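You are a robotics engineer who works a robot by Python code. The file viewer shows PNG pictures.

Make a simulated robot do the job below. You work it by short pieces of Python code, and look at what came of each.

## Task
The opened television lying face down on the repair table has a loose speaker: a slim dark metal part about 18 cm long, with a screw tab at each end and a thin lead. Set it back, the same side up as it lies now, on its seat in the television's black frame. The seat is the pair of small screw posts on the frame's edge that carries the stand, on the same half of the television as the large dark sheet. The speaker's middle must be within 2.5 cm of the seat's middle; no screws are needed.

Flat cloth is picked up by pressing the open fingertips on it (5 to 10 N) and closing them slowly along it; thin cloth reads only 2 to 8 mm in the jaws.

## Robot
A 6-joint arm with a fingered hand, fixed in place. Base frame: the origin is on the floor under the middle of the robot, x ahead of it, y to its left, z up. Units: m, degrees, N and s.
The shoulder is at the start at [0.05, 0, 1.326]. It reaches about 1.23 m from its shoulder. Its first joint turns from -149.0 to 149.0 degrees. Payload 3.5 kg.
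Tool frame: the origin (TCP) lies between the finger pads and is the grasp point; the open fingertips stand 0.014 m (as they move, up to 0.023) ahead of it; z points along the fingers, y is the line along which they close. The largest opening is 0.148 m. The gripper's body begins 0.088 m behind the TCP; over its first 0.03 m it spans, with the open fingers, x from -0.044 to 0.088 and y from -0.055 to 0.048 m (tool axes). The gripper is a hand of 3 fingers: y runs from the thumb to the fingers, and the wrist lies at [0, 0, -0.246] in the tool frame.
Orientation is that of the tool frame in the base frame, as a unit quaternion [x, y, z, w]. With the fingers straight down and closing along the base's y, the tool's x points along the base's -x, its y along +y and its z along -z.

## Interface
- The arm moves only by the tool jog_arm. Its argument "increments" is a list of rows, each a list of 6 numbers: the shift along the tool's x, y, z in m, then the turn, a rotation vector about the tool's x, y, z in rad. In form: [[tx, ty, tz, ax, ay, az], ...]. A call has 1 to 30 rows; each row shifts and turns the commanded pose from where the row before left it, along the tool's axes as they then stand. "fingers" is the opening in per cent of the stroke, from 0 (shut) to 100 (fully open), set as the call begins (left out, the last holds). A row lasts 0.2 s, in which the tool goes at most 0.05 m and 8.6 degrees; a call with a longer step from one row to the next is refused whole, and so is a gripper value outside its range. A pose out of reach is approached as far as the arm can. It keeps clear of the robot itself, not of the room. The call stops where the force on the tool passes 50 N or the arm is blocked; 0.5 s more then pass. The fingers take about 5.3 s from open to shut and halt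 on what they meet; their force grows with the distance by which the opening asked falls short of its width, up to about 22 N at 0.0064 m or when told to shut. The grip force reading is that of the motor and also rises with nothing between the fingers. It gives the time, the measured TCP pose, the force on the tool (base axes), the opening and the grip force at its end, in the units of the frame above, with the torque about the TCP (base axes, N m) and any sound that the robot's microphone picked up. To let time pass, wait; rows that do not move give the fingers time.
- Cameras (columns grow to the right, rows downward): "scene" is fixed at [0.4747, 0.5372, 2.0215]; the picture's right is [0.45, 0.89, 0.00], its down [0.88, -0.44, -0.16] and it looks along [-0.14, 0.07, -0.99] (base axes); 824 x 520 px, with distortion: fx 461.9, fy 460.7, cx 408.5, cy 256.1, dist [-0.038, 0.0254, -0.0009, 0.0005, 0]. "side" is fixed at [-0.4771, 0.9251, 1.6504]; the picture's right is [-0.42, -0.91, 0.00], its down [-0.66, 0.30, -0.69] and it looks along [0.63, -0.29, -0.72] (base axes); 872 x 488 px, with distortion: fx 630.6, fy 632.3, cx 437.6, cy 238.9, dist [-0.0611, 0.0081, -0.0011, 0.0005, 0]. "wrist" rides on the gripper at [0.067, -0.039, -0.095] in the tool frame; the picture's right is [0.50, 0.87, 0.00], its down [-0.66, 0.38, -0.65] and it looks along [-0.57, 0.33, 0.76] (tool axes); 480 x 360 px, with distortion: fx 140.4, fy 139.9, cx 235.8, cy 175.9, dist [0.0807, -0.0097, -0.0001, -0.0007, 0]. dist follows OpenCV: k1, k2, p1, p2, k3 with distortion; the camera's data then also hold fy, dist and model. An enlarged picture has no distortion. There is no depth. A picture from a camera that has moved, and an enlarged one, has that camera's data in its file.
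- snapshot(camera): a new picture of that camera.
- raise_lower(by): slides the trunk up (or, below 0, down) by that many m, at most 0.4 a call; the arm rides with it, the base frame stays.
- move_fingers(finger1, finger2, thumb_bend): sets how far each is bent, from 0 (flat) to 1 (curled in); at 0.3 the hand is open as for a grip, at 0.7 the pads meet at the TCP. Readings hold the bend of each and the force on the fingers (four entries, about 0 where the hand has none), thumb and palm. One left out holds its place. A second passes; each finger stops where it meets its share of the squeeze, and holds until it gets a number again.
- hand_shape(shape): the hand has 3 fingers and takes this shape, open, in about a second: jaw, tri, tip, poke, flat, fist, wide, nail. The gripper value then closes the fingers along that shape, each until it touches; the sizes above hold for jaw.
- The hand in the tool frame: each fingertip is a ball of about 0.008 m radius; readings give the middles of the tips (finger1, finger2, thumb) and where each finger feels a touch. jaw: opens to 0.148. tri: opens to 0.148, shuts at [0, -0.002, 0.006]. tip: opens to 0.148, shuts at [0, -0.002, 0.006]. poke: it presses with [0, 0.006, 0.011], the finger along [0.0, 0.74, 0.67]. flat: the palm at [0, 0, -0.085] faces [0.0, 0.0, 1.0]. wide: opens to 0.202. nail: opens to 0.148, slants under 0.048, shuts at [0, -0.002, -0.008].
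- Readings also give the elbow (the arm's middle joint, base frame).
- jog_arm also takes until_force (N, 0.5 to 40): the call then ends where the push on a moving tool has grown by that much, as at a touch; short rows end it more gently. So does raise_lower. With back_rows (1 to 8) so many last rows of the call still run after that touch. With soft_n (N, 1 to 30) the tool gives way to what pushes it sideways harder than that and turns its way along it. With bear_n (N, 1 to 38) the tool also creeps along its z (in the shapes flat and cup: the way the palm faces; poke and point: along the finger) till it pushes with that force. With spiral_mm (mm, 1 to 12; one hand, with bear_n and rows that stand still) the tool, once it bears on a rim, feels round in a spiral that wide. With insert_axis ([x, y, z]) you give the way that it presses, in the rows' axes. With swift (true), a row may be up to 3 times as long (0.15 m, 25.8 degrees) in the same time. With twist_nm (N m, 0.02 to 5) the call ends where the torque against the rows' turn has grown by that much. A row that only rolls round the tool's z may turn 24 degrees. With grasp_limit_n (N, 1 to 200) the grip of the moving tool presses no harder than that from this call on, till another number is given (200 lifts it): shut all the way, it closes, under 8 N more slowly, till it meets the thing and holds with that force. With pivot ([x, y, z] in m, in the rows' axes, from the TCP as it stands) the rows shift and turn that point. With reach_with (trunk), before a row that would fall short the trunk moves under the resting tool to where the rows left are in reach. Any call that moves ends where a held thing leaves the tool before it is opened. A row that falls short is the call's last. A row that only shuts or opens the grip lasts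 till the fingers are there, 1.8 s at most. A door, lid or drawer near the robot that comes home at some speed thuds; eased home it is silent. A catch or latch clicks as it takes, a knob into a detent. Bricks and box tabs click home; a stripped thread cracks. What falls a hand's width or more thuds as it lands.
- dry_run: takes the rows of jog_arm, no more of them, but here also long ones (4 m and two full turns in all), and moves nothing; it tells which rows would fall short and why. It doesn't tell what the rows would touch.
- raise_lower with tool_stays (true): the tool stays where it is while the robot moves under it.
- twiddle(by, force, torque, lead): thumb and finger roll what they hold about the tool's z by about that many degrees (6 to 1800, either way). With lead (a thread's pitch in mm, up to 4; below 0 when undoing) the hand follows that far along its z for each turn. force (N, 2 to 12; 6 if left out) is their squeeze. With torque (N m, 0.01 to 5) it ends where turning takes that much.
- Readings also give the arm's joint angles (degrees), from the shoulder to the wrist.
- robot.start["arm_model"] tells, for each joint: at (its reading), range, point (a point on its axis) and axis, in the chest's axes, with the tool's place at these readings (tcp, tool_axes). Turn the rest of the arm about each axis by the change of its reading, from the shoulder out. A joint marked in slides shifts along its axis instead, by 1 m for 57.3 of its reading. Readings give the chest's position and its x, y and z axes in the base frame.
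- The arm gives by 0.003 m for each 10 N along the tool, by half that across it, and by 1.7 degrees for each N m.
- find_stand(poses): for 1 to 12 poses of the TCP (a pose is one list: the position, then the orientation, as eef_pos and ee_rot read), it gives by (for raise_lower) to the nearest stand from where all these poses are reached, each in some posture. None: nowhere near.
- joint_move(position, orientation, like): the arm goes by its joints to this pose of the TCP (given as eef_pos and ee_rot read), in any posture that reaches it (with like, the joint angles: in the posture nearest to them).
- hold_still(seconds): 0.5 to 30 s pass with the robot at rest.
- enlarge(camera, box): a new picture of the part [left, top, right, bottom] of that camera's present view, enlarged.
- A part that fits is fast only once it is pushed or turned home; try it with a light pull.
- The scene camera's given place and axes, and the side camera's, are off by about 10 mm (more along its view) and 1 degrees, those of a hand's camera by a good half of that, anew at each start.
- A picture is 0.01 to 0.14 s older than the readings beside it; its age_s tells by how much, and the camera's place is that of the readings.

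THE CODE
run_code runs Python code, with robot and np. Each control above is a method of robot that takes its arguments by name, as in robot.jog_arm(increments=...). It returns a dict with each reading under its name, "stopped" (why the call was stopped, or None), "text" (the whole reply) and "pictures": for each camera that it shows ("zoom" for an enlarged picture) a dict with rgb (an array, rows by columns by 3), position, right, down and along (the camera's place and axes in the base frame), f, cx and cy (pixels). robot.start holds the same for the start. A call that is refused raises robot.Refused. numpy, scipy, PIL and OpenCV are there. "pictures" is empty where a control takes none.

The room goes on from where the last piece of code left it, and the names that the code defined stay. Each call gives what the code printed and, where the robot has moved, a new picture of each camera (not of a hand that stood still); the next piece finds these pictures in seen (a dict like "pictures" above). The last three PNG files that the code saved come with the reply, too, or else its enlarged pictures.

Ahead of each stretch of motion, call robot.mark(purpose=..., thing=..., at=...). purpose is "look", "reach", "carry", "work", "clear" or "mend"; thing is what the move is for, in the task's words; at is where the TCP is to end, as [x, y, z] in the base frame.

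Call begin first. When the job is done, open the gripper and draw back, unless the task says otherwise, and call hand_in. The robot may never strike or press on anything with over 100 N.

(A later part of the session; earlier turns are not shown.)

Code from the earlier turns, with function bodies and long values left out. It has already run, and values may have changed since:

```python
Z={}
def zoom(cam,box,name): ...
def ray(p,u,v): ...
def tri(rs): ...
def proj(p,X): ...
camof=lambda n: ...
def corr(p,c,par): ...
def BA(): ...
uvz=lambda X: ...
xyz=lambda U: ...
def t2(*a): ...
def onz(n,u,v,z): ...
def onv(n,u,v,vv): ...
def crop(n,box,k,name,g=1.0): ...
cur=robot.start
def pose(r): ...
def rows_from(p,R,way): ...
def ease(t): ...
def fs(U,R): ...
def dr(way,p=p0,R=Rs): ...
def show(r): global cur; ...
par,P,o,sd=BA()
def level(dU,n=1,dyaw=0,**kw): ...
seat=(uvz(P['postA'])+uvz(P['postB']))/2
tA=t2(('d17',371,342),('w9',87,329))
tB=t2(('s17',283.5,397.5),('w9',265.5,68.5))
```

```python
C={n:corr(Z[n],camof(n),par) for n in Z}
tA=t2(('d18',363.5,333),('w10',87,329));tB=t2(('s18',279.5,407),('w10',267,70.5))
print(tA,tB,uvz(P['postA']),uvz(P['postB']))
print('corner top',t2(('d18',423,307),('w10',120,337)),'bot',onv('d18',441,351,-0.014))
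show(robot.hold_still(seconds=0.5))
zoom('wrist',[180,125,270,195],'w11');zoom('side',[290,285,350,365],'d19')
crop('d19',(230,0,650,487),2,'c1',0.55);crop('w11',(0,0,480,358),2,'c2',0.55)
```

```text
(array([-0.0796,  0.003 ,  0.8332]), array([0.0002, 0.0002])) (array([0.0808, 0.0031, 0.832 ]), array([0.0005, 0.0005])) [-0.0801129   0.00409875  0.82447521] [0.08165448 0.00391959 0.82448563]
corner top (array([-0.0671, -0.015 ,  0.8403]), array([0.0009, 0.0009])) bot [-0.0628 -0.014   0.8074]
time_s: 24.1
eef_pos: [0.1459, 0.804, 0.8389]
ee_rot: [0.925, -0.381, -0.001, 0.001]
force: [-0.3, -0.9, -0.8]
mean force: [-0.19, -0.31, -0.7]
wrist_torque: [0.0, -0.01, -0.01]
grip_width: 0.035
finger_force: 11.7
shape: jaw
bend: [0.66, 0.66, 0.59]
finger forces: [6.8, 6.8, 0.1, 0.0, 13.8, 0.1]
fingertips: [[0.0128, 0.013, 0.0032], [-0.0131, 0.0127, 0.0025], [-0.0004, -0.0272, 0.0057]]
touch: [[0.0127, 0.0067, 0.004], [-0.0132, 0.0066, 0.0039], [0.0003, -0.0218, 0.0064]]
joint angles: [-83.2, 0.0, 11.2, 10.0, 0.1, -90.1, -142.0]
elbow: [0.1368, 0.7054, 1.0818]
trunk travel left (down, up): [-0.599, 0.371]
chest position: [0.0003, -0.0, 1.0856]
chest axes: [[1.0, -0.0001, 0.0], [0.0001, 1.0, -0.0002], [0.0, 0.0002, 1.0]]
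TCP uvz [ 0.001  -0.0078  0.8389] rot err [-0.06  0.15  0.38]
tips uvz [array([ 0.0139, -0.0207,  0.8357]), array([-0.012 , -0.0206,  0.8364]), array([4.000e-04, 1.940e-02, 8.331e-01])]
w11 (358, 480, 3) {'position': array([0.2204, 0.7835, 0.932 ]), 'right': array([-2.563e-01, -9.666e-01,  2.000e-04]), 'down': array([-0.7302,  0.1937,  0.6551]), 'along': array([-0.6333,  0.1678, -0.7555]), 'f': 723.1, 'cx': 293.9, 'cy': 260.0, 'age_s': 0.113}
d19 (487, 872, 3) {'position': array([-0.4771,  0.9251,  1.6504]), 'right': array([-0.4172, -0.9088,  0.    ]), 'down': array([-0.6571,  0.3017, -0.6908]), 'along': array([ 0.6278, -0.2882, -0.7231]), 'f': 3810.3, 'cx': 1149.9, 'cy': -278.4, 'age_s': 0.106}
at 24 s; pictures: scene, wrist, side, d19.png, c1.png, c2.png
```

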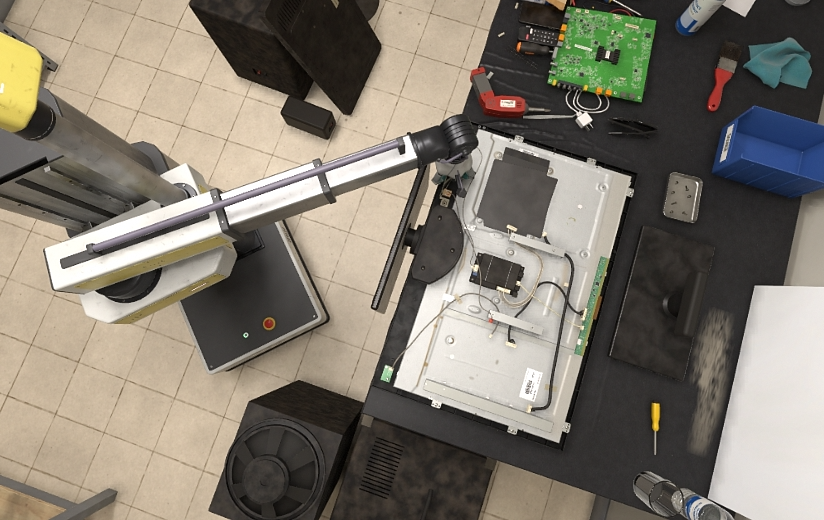

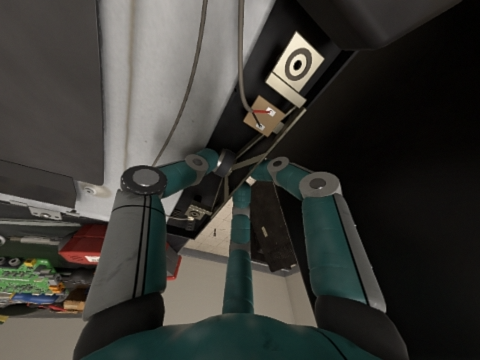

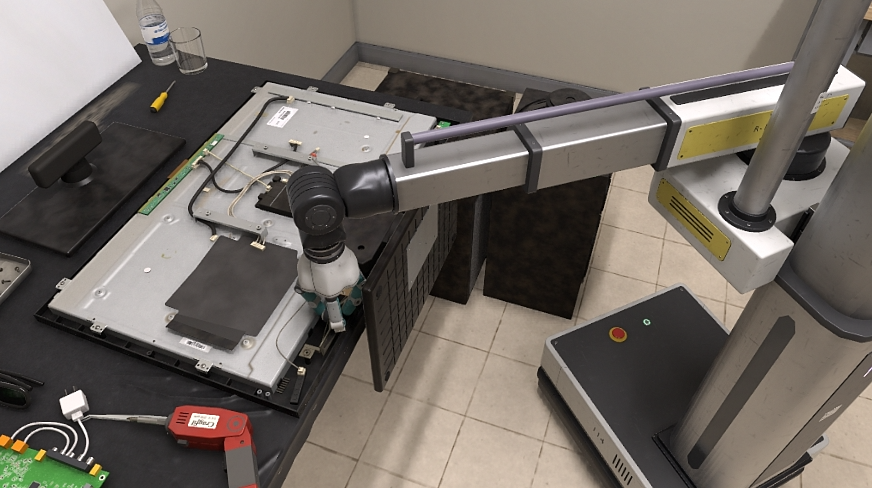

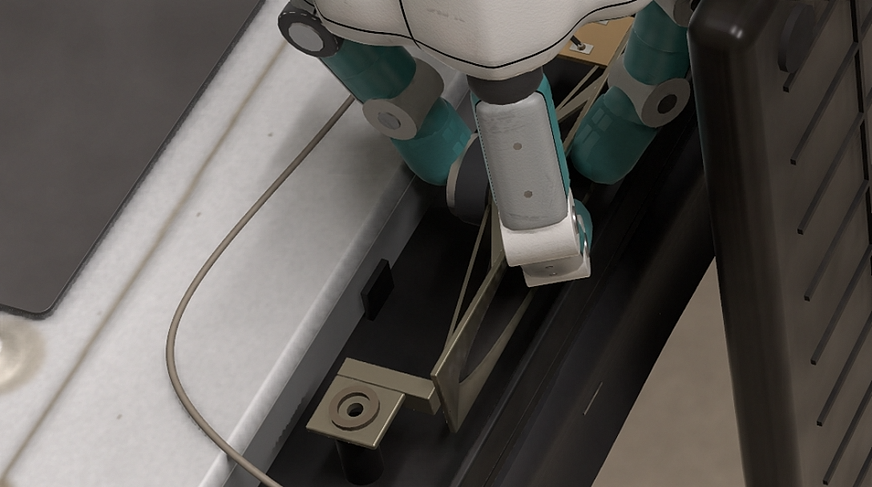

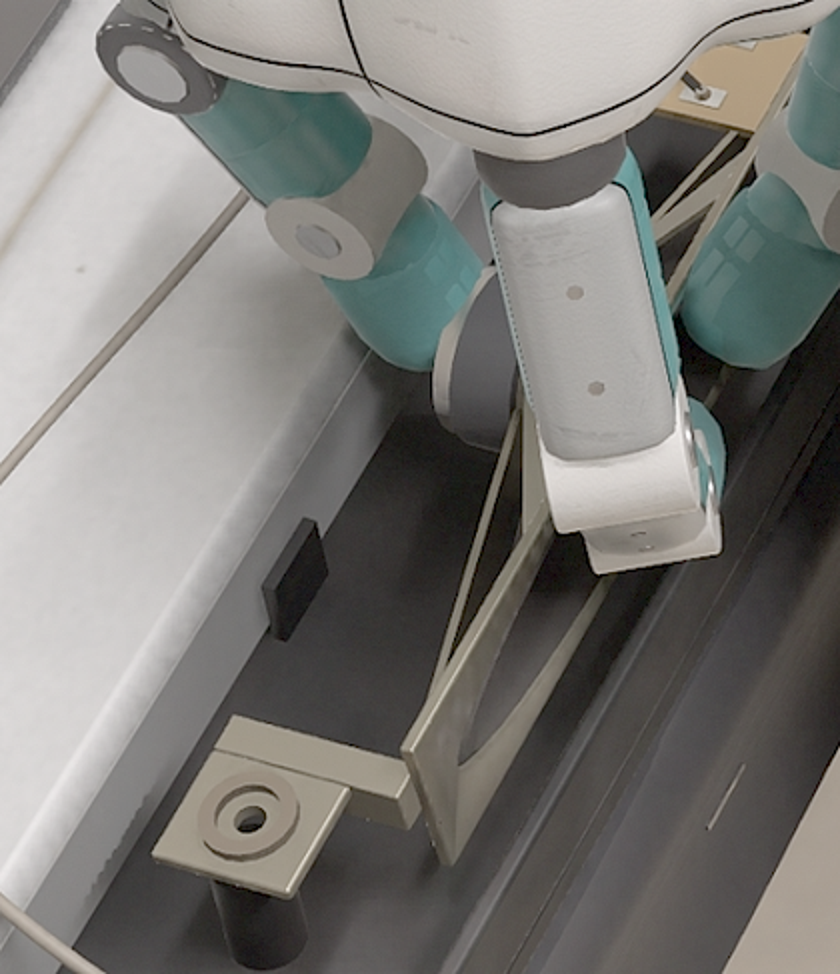

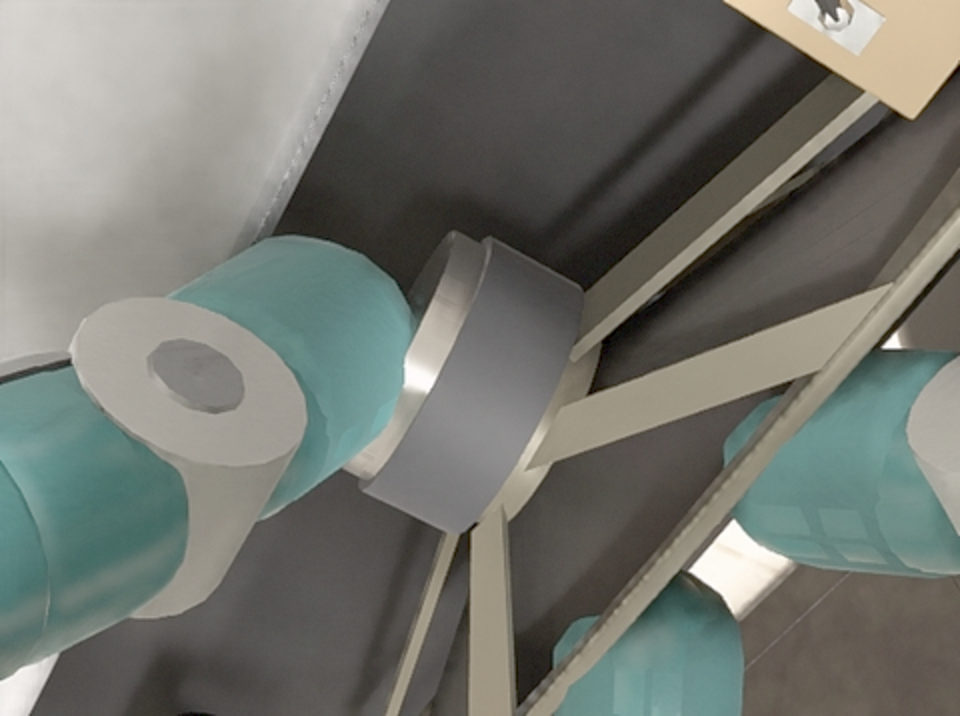

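```python
robot.mark(purpose='clear',thing='speaker',at=[float(a) for a in xyz([0.001,-0.008,1.04])])
show(robot.move_fingers(finger1=0.53,finger2=0.53,thumb_bend=0.575))
zoom('wrist',[170,20,400,230],'w12');zoom('side',[270,280,375,385],'d20');zoom('scene',[425,140,505,220],'s20')
```

```text
time_s: 25.3
eef_pos: [0.1447, 0.8026, 0.8377]
ee_rot: [0.925, -0.381, 0.0, 0.0]
force: [-2.6, -3.0, 3.0]
mean force: [-2.02, -2.26, 1.62]
wrist_torque: [0.08, -0.06, 0.0]
grip_width: 0.0411
finger_force: 1.9
shape: fingers
bend: [0.57, 0.56, 0.6]
finger forces: [0.1, 0.0, 0.1, 0.1, 4.3, 0.0]
fingertips: [[0.0257, 0.0208, 0.0021], [-0.0274, 0.0211, 0.0034], [0.0002, -0.0278, 0.0076]]
touch: [-, -, [0.0009, -0.035, 0.0097]]
joint angles: [-83.3, 0.0, 11.2, 10.0, 0.0, -90.0, -141.9]
elbow: [0.1313, 0.703, 1.0803]
trunk travel left (down, up): [-0.599, 0.371]
chest position: [0.0001, -0.0005, 1.0856]
chest axes: [[1.0, 0.0001, 0.0002], [-0.0001, 1.0, 0.0002], [-0.0002, -0.0002, 1.0]]
TCP uvz [ 0.0011 -0.0097  0.8377] rot err [0.   0.   0.38]
tips uvz [array([ 0.027 , -0.0303,  0.8356]), array([-0.0261, -0.0309,  0.8343]), array([0.0012, 0.0181, 0.8301])]
w12 (358, 480, 3) {'position': array([0.2196, 0.7816, 0.934 ]), 'right': array([-2.554e-01, -9.668e-01,  1.000e-04]), 'down': array([-0.7322,  0.1934,  0.6531]), 'along': array([-0.6315,  0.1667, -0.7572]), 'f': 254.2, 'cx': 160.9, 'cy': 262.0, 'age_s': 0.109}
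d20 (487, 872, 3) {'position': array([-0.4771,  0.9251,  1.6504]), 'right': array([-0.4172, -0.9088,  0.    ]), 'down': array([-0.6571,  0.3017, -0.6908]), 'along': array([ 0.6278, -0.2882, -0.7231]), 'f': 2900.3, 'cx': 968.7, 'cy': -188.9, 'age_s': 0.102}
s20 (517, 824, 3) {'position': array([0.4747, 0.5372, 2.0215]), 'right': array([0.4505, 0.8928, 0.    ]), 'down': array([ 0.8815, -0.4448, -0.1585]), 'along': array([-0.1415,  0.0714, -0.9874]), 'f': 2967.0, 'cx': 48.2, 'cy': 749.8, 'age_s': 0.085}
at 25 s; pictures: scene, wrist, side, w12.png, d20.png, s20.png
```

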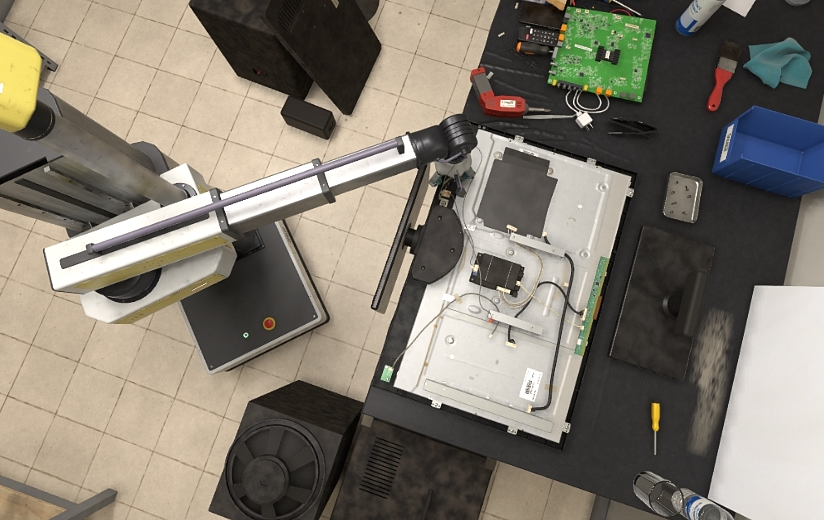

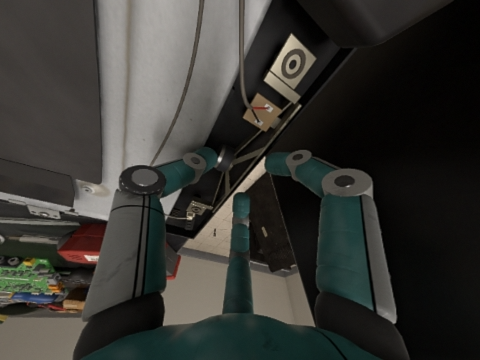

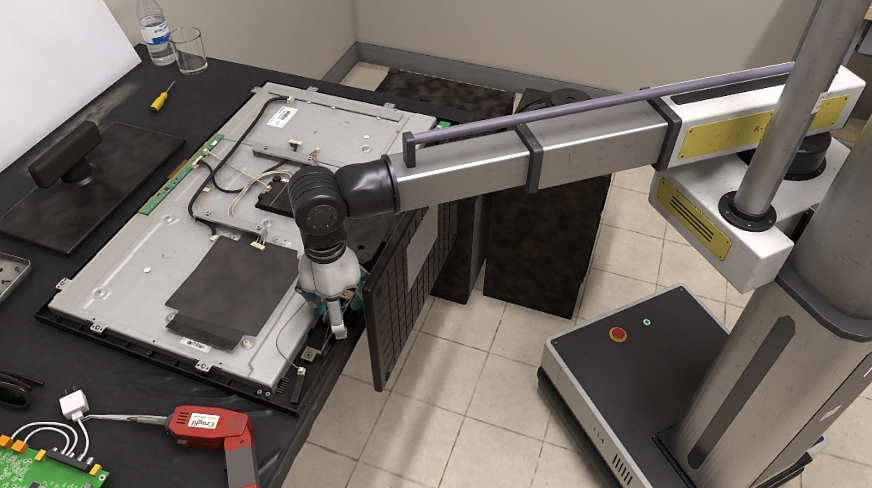

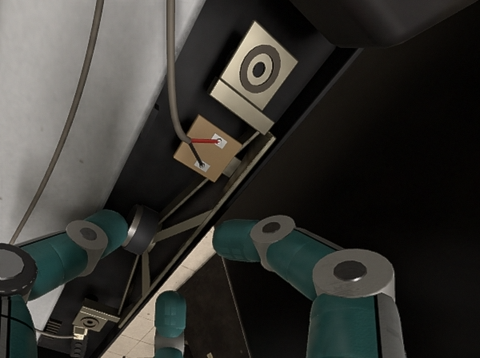

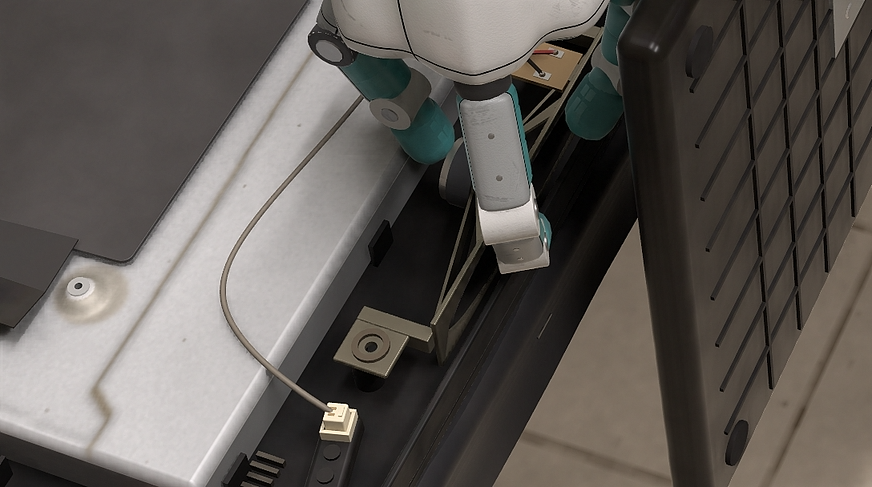

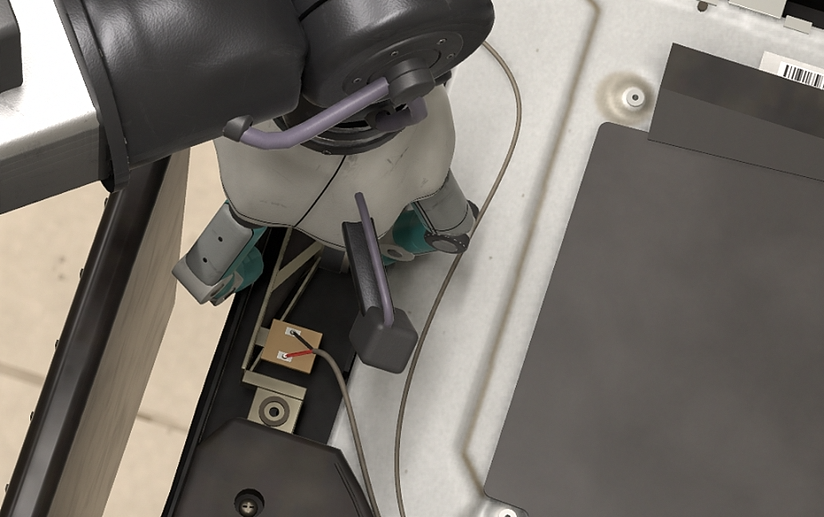

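```python
C={n:corr(Z[n],camof(n),par) for n in Z}
print(t2(('d20',371,346),('w12',91,323)),t2(('s20',273.5,411),('w12',260,69)))
show(robot.raise_lower(by=0.2))
zoom('wrist',[200,70,310,170],'w13');zoom('side',[275,265,385,385],'d21');zoom('scene',[415,130,505,215],'s21')
```

```text
(array([-8.050e-02, -3.000e-04,  8.283e-01]), array([0.0005, 0.0005])) (array([0.0817, 0.0012, 0.8265]), array([0.0003, 0.0003]))
time_s: 28.2
eef_pos: [0.1453, 0.8022, 1.0378]
ee_rot: [0.925, -0.381, -0.001, 0.001]
force: [0.0, -0.4, -0.3]
wrist_torque: [0.0, 0.0, 0.01]
grip_width: 0.0479
finger_force: 0.1
shape: fingers
bend: [0.53, 0.53, 0.57]
finger forces: [0.1, 0.1, 0.0, 0.0, 0.1, 0.0]
fingertips: [[0.0346, 0.0196, 0.0056], [-0.0343, 0.0204, 0.0064], [0.0003, -0.0321, 0.0061]]
joint angles: [-83.2, 0.0, 11.2, 10.0, 0.1, -90.1, -142.0]
elbow: [0.1353, 0.7072, 1.2842]
trunk travel left (down, up): [-0.799, 0.171]
chest position: [-0.0012, 0.0005, 1.2837]
chest axes: [[1.0, 0.0, 0.0], [0.0, 1.0, -0.0002], [0.0, 0.0002, 1.0]]
TCP uvz [ 0.0018 -0.0095  1.0378] rot err [-0.06  0.15  0.38]
tips uvz [array([ 0.0366, -0.0289,  1.0322]), array([-0.0323, -0.0302,  1.0315]), array([0.0019, 0.0226, 1.0316])]
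w13 (358, 480, 3) {'position': array([0.2215, 0.7833, 1.1328]), 'right': array([-0.2562, -0.9666,  0.0038]), 'down': array([-0.7299,  0.196 ,  0.6548]), 'along': array([-0.6338,  0.165 , -0.7558]), 'f': 522.9, 'cx': 170.8, 'cy': 380.0, 'age_s': 0.084}
d21 (487, 872, 3) {'position': array([-0.4771,  0.9251,  1.6504]), 'right': array([-0.4172, -0.9088,  0.    ]), 'down': array([-0.6571,  0.3017, -0.6908]), 'along': array([ 0.6278, -0.2882, -0.7231]), 'f': 2541.1, 'cx': 872.4, 'cy': -105.2, 'age_s': 0.11}
s21 (517, 824, 3) {'position': array([0.4747, 0.5372, 2.0215]), 'right': array([0.4505, 0.8928, 0.    ]), 'down': array([ 0.8815, -0.4448, -0.1585]), 'along': array([-0.1415,  0.0714, -0.9874]), 'f': 2791.1, 'cx': 99.9, 'cy': 766.2, 'age_s': 0.094}
at 28 s; pictures: scene, wrist, side, w13.png, d21.png, s21.png
```

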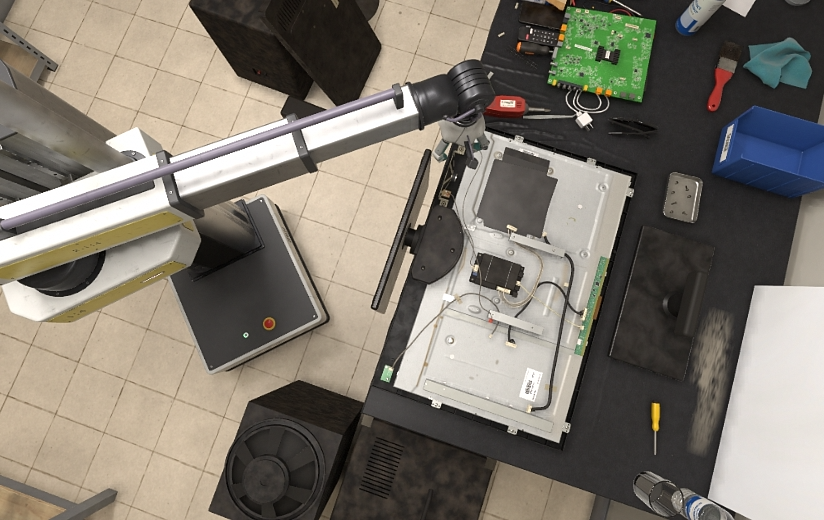

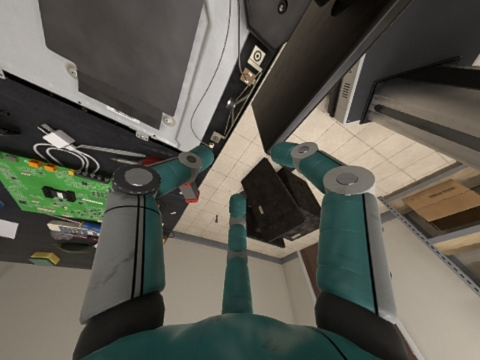

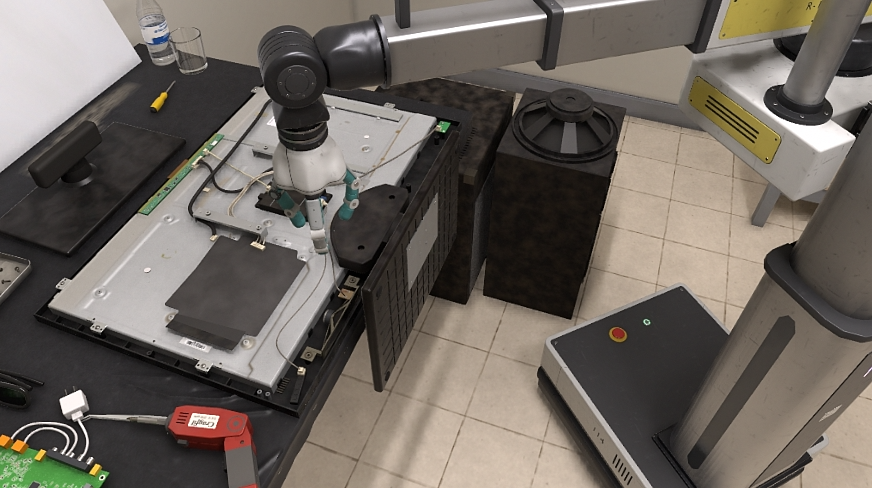

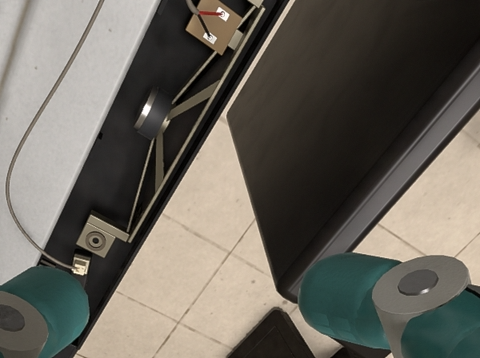

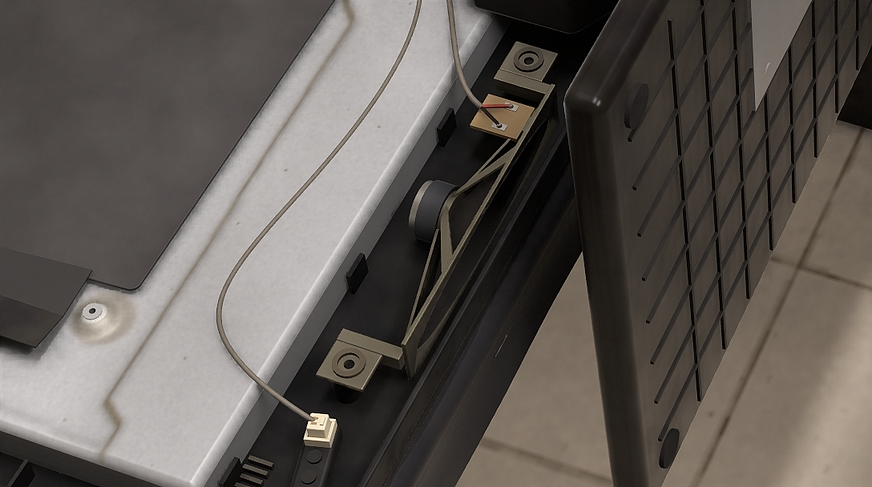

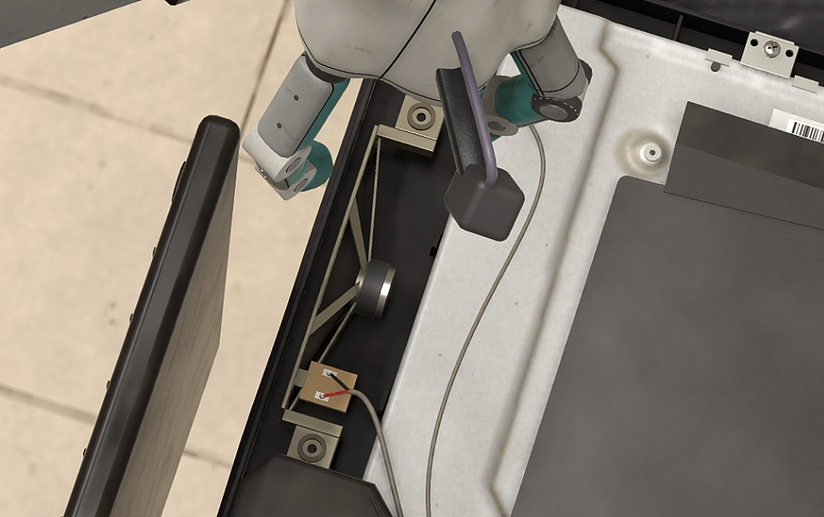

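```python
C={n:corr(Z[n],camof(n),par) for n in Z}
a=t2(('d21',348,363),('s21',421,117));b=t2(('d21',528,60),('s21',311,448))
print(a,b,'offset of middle',((a[0]+b[0])/2-seat).round(4))
print('solder',t2(('d21',498,125),('s21',330,373)))
print('TV boss now',t2(('d21',92,311),('s21',652,152)),uvz(P['boss1']).round(4))
```

```text
(array([-0.0795,  0.0011,  0.8266]), array([0.0002, 0.0002])) (array([0.0822, 0.0014, 0.8266]), array([0.0003, 0.0003])) offset of middle [ 0.0006 -0.0028  0.0021]
solder (array([ 0.0466, -0.0013,  0.8254]), array([0.0001, 0.0001]))
TV boss now (array([-0.0946,  0.1039,  0.8303]), array([0., 0.])) [-0.0942  0.104   0.8301]
at 28 s; pictures: none, as the robot has not moved
```

Request:
hand_in()

```text
Handed in.
```

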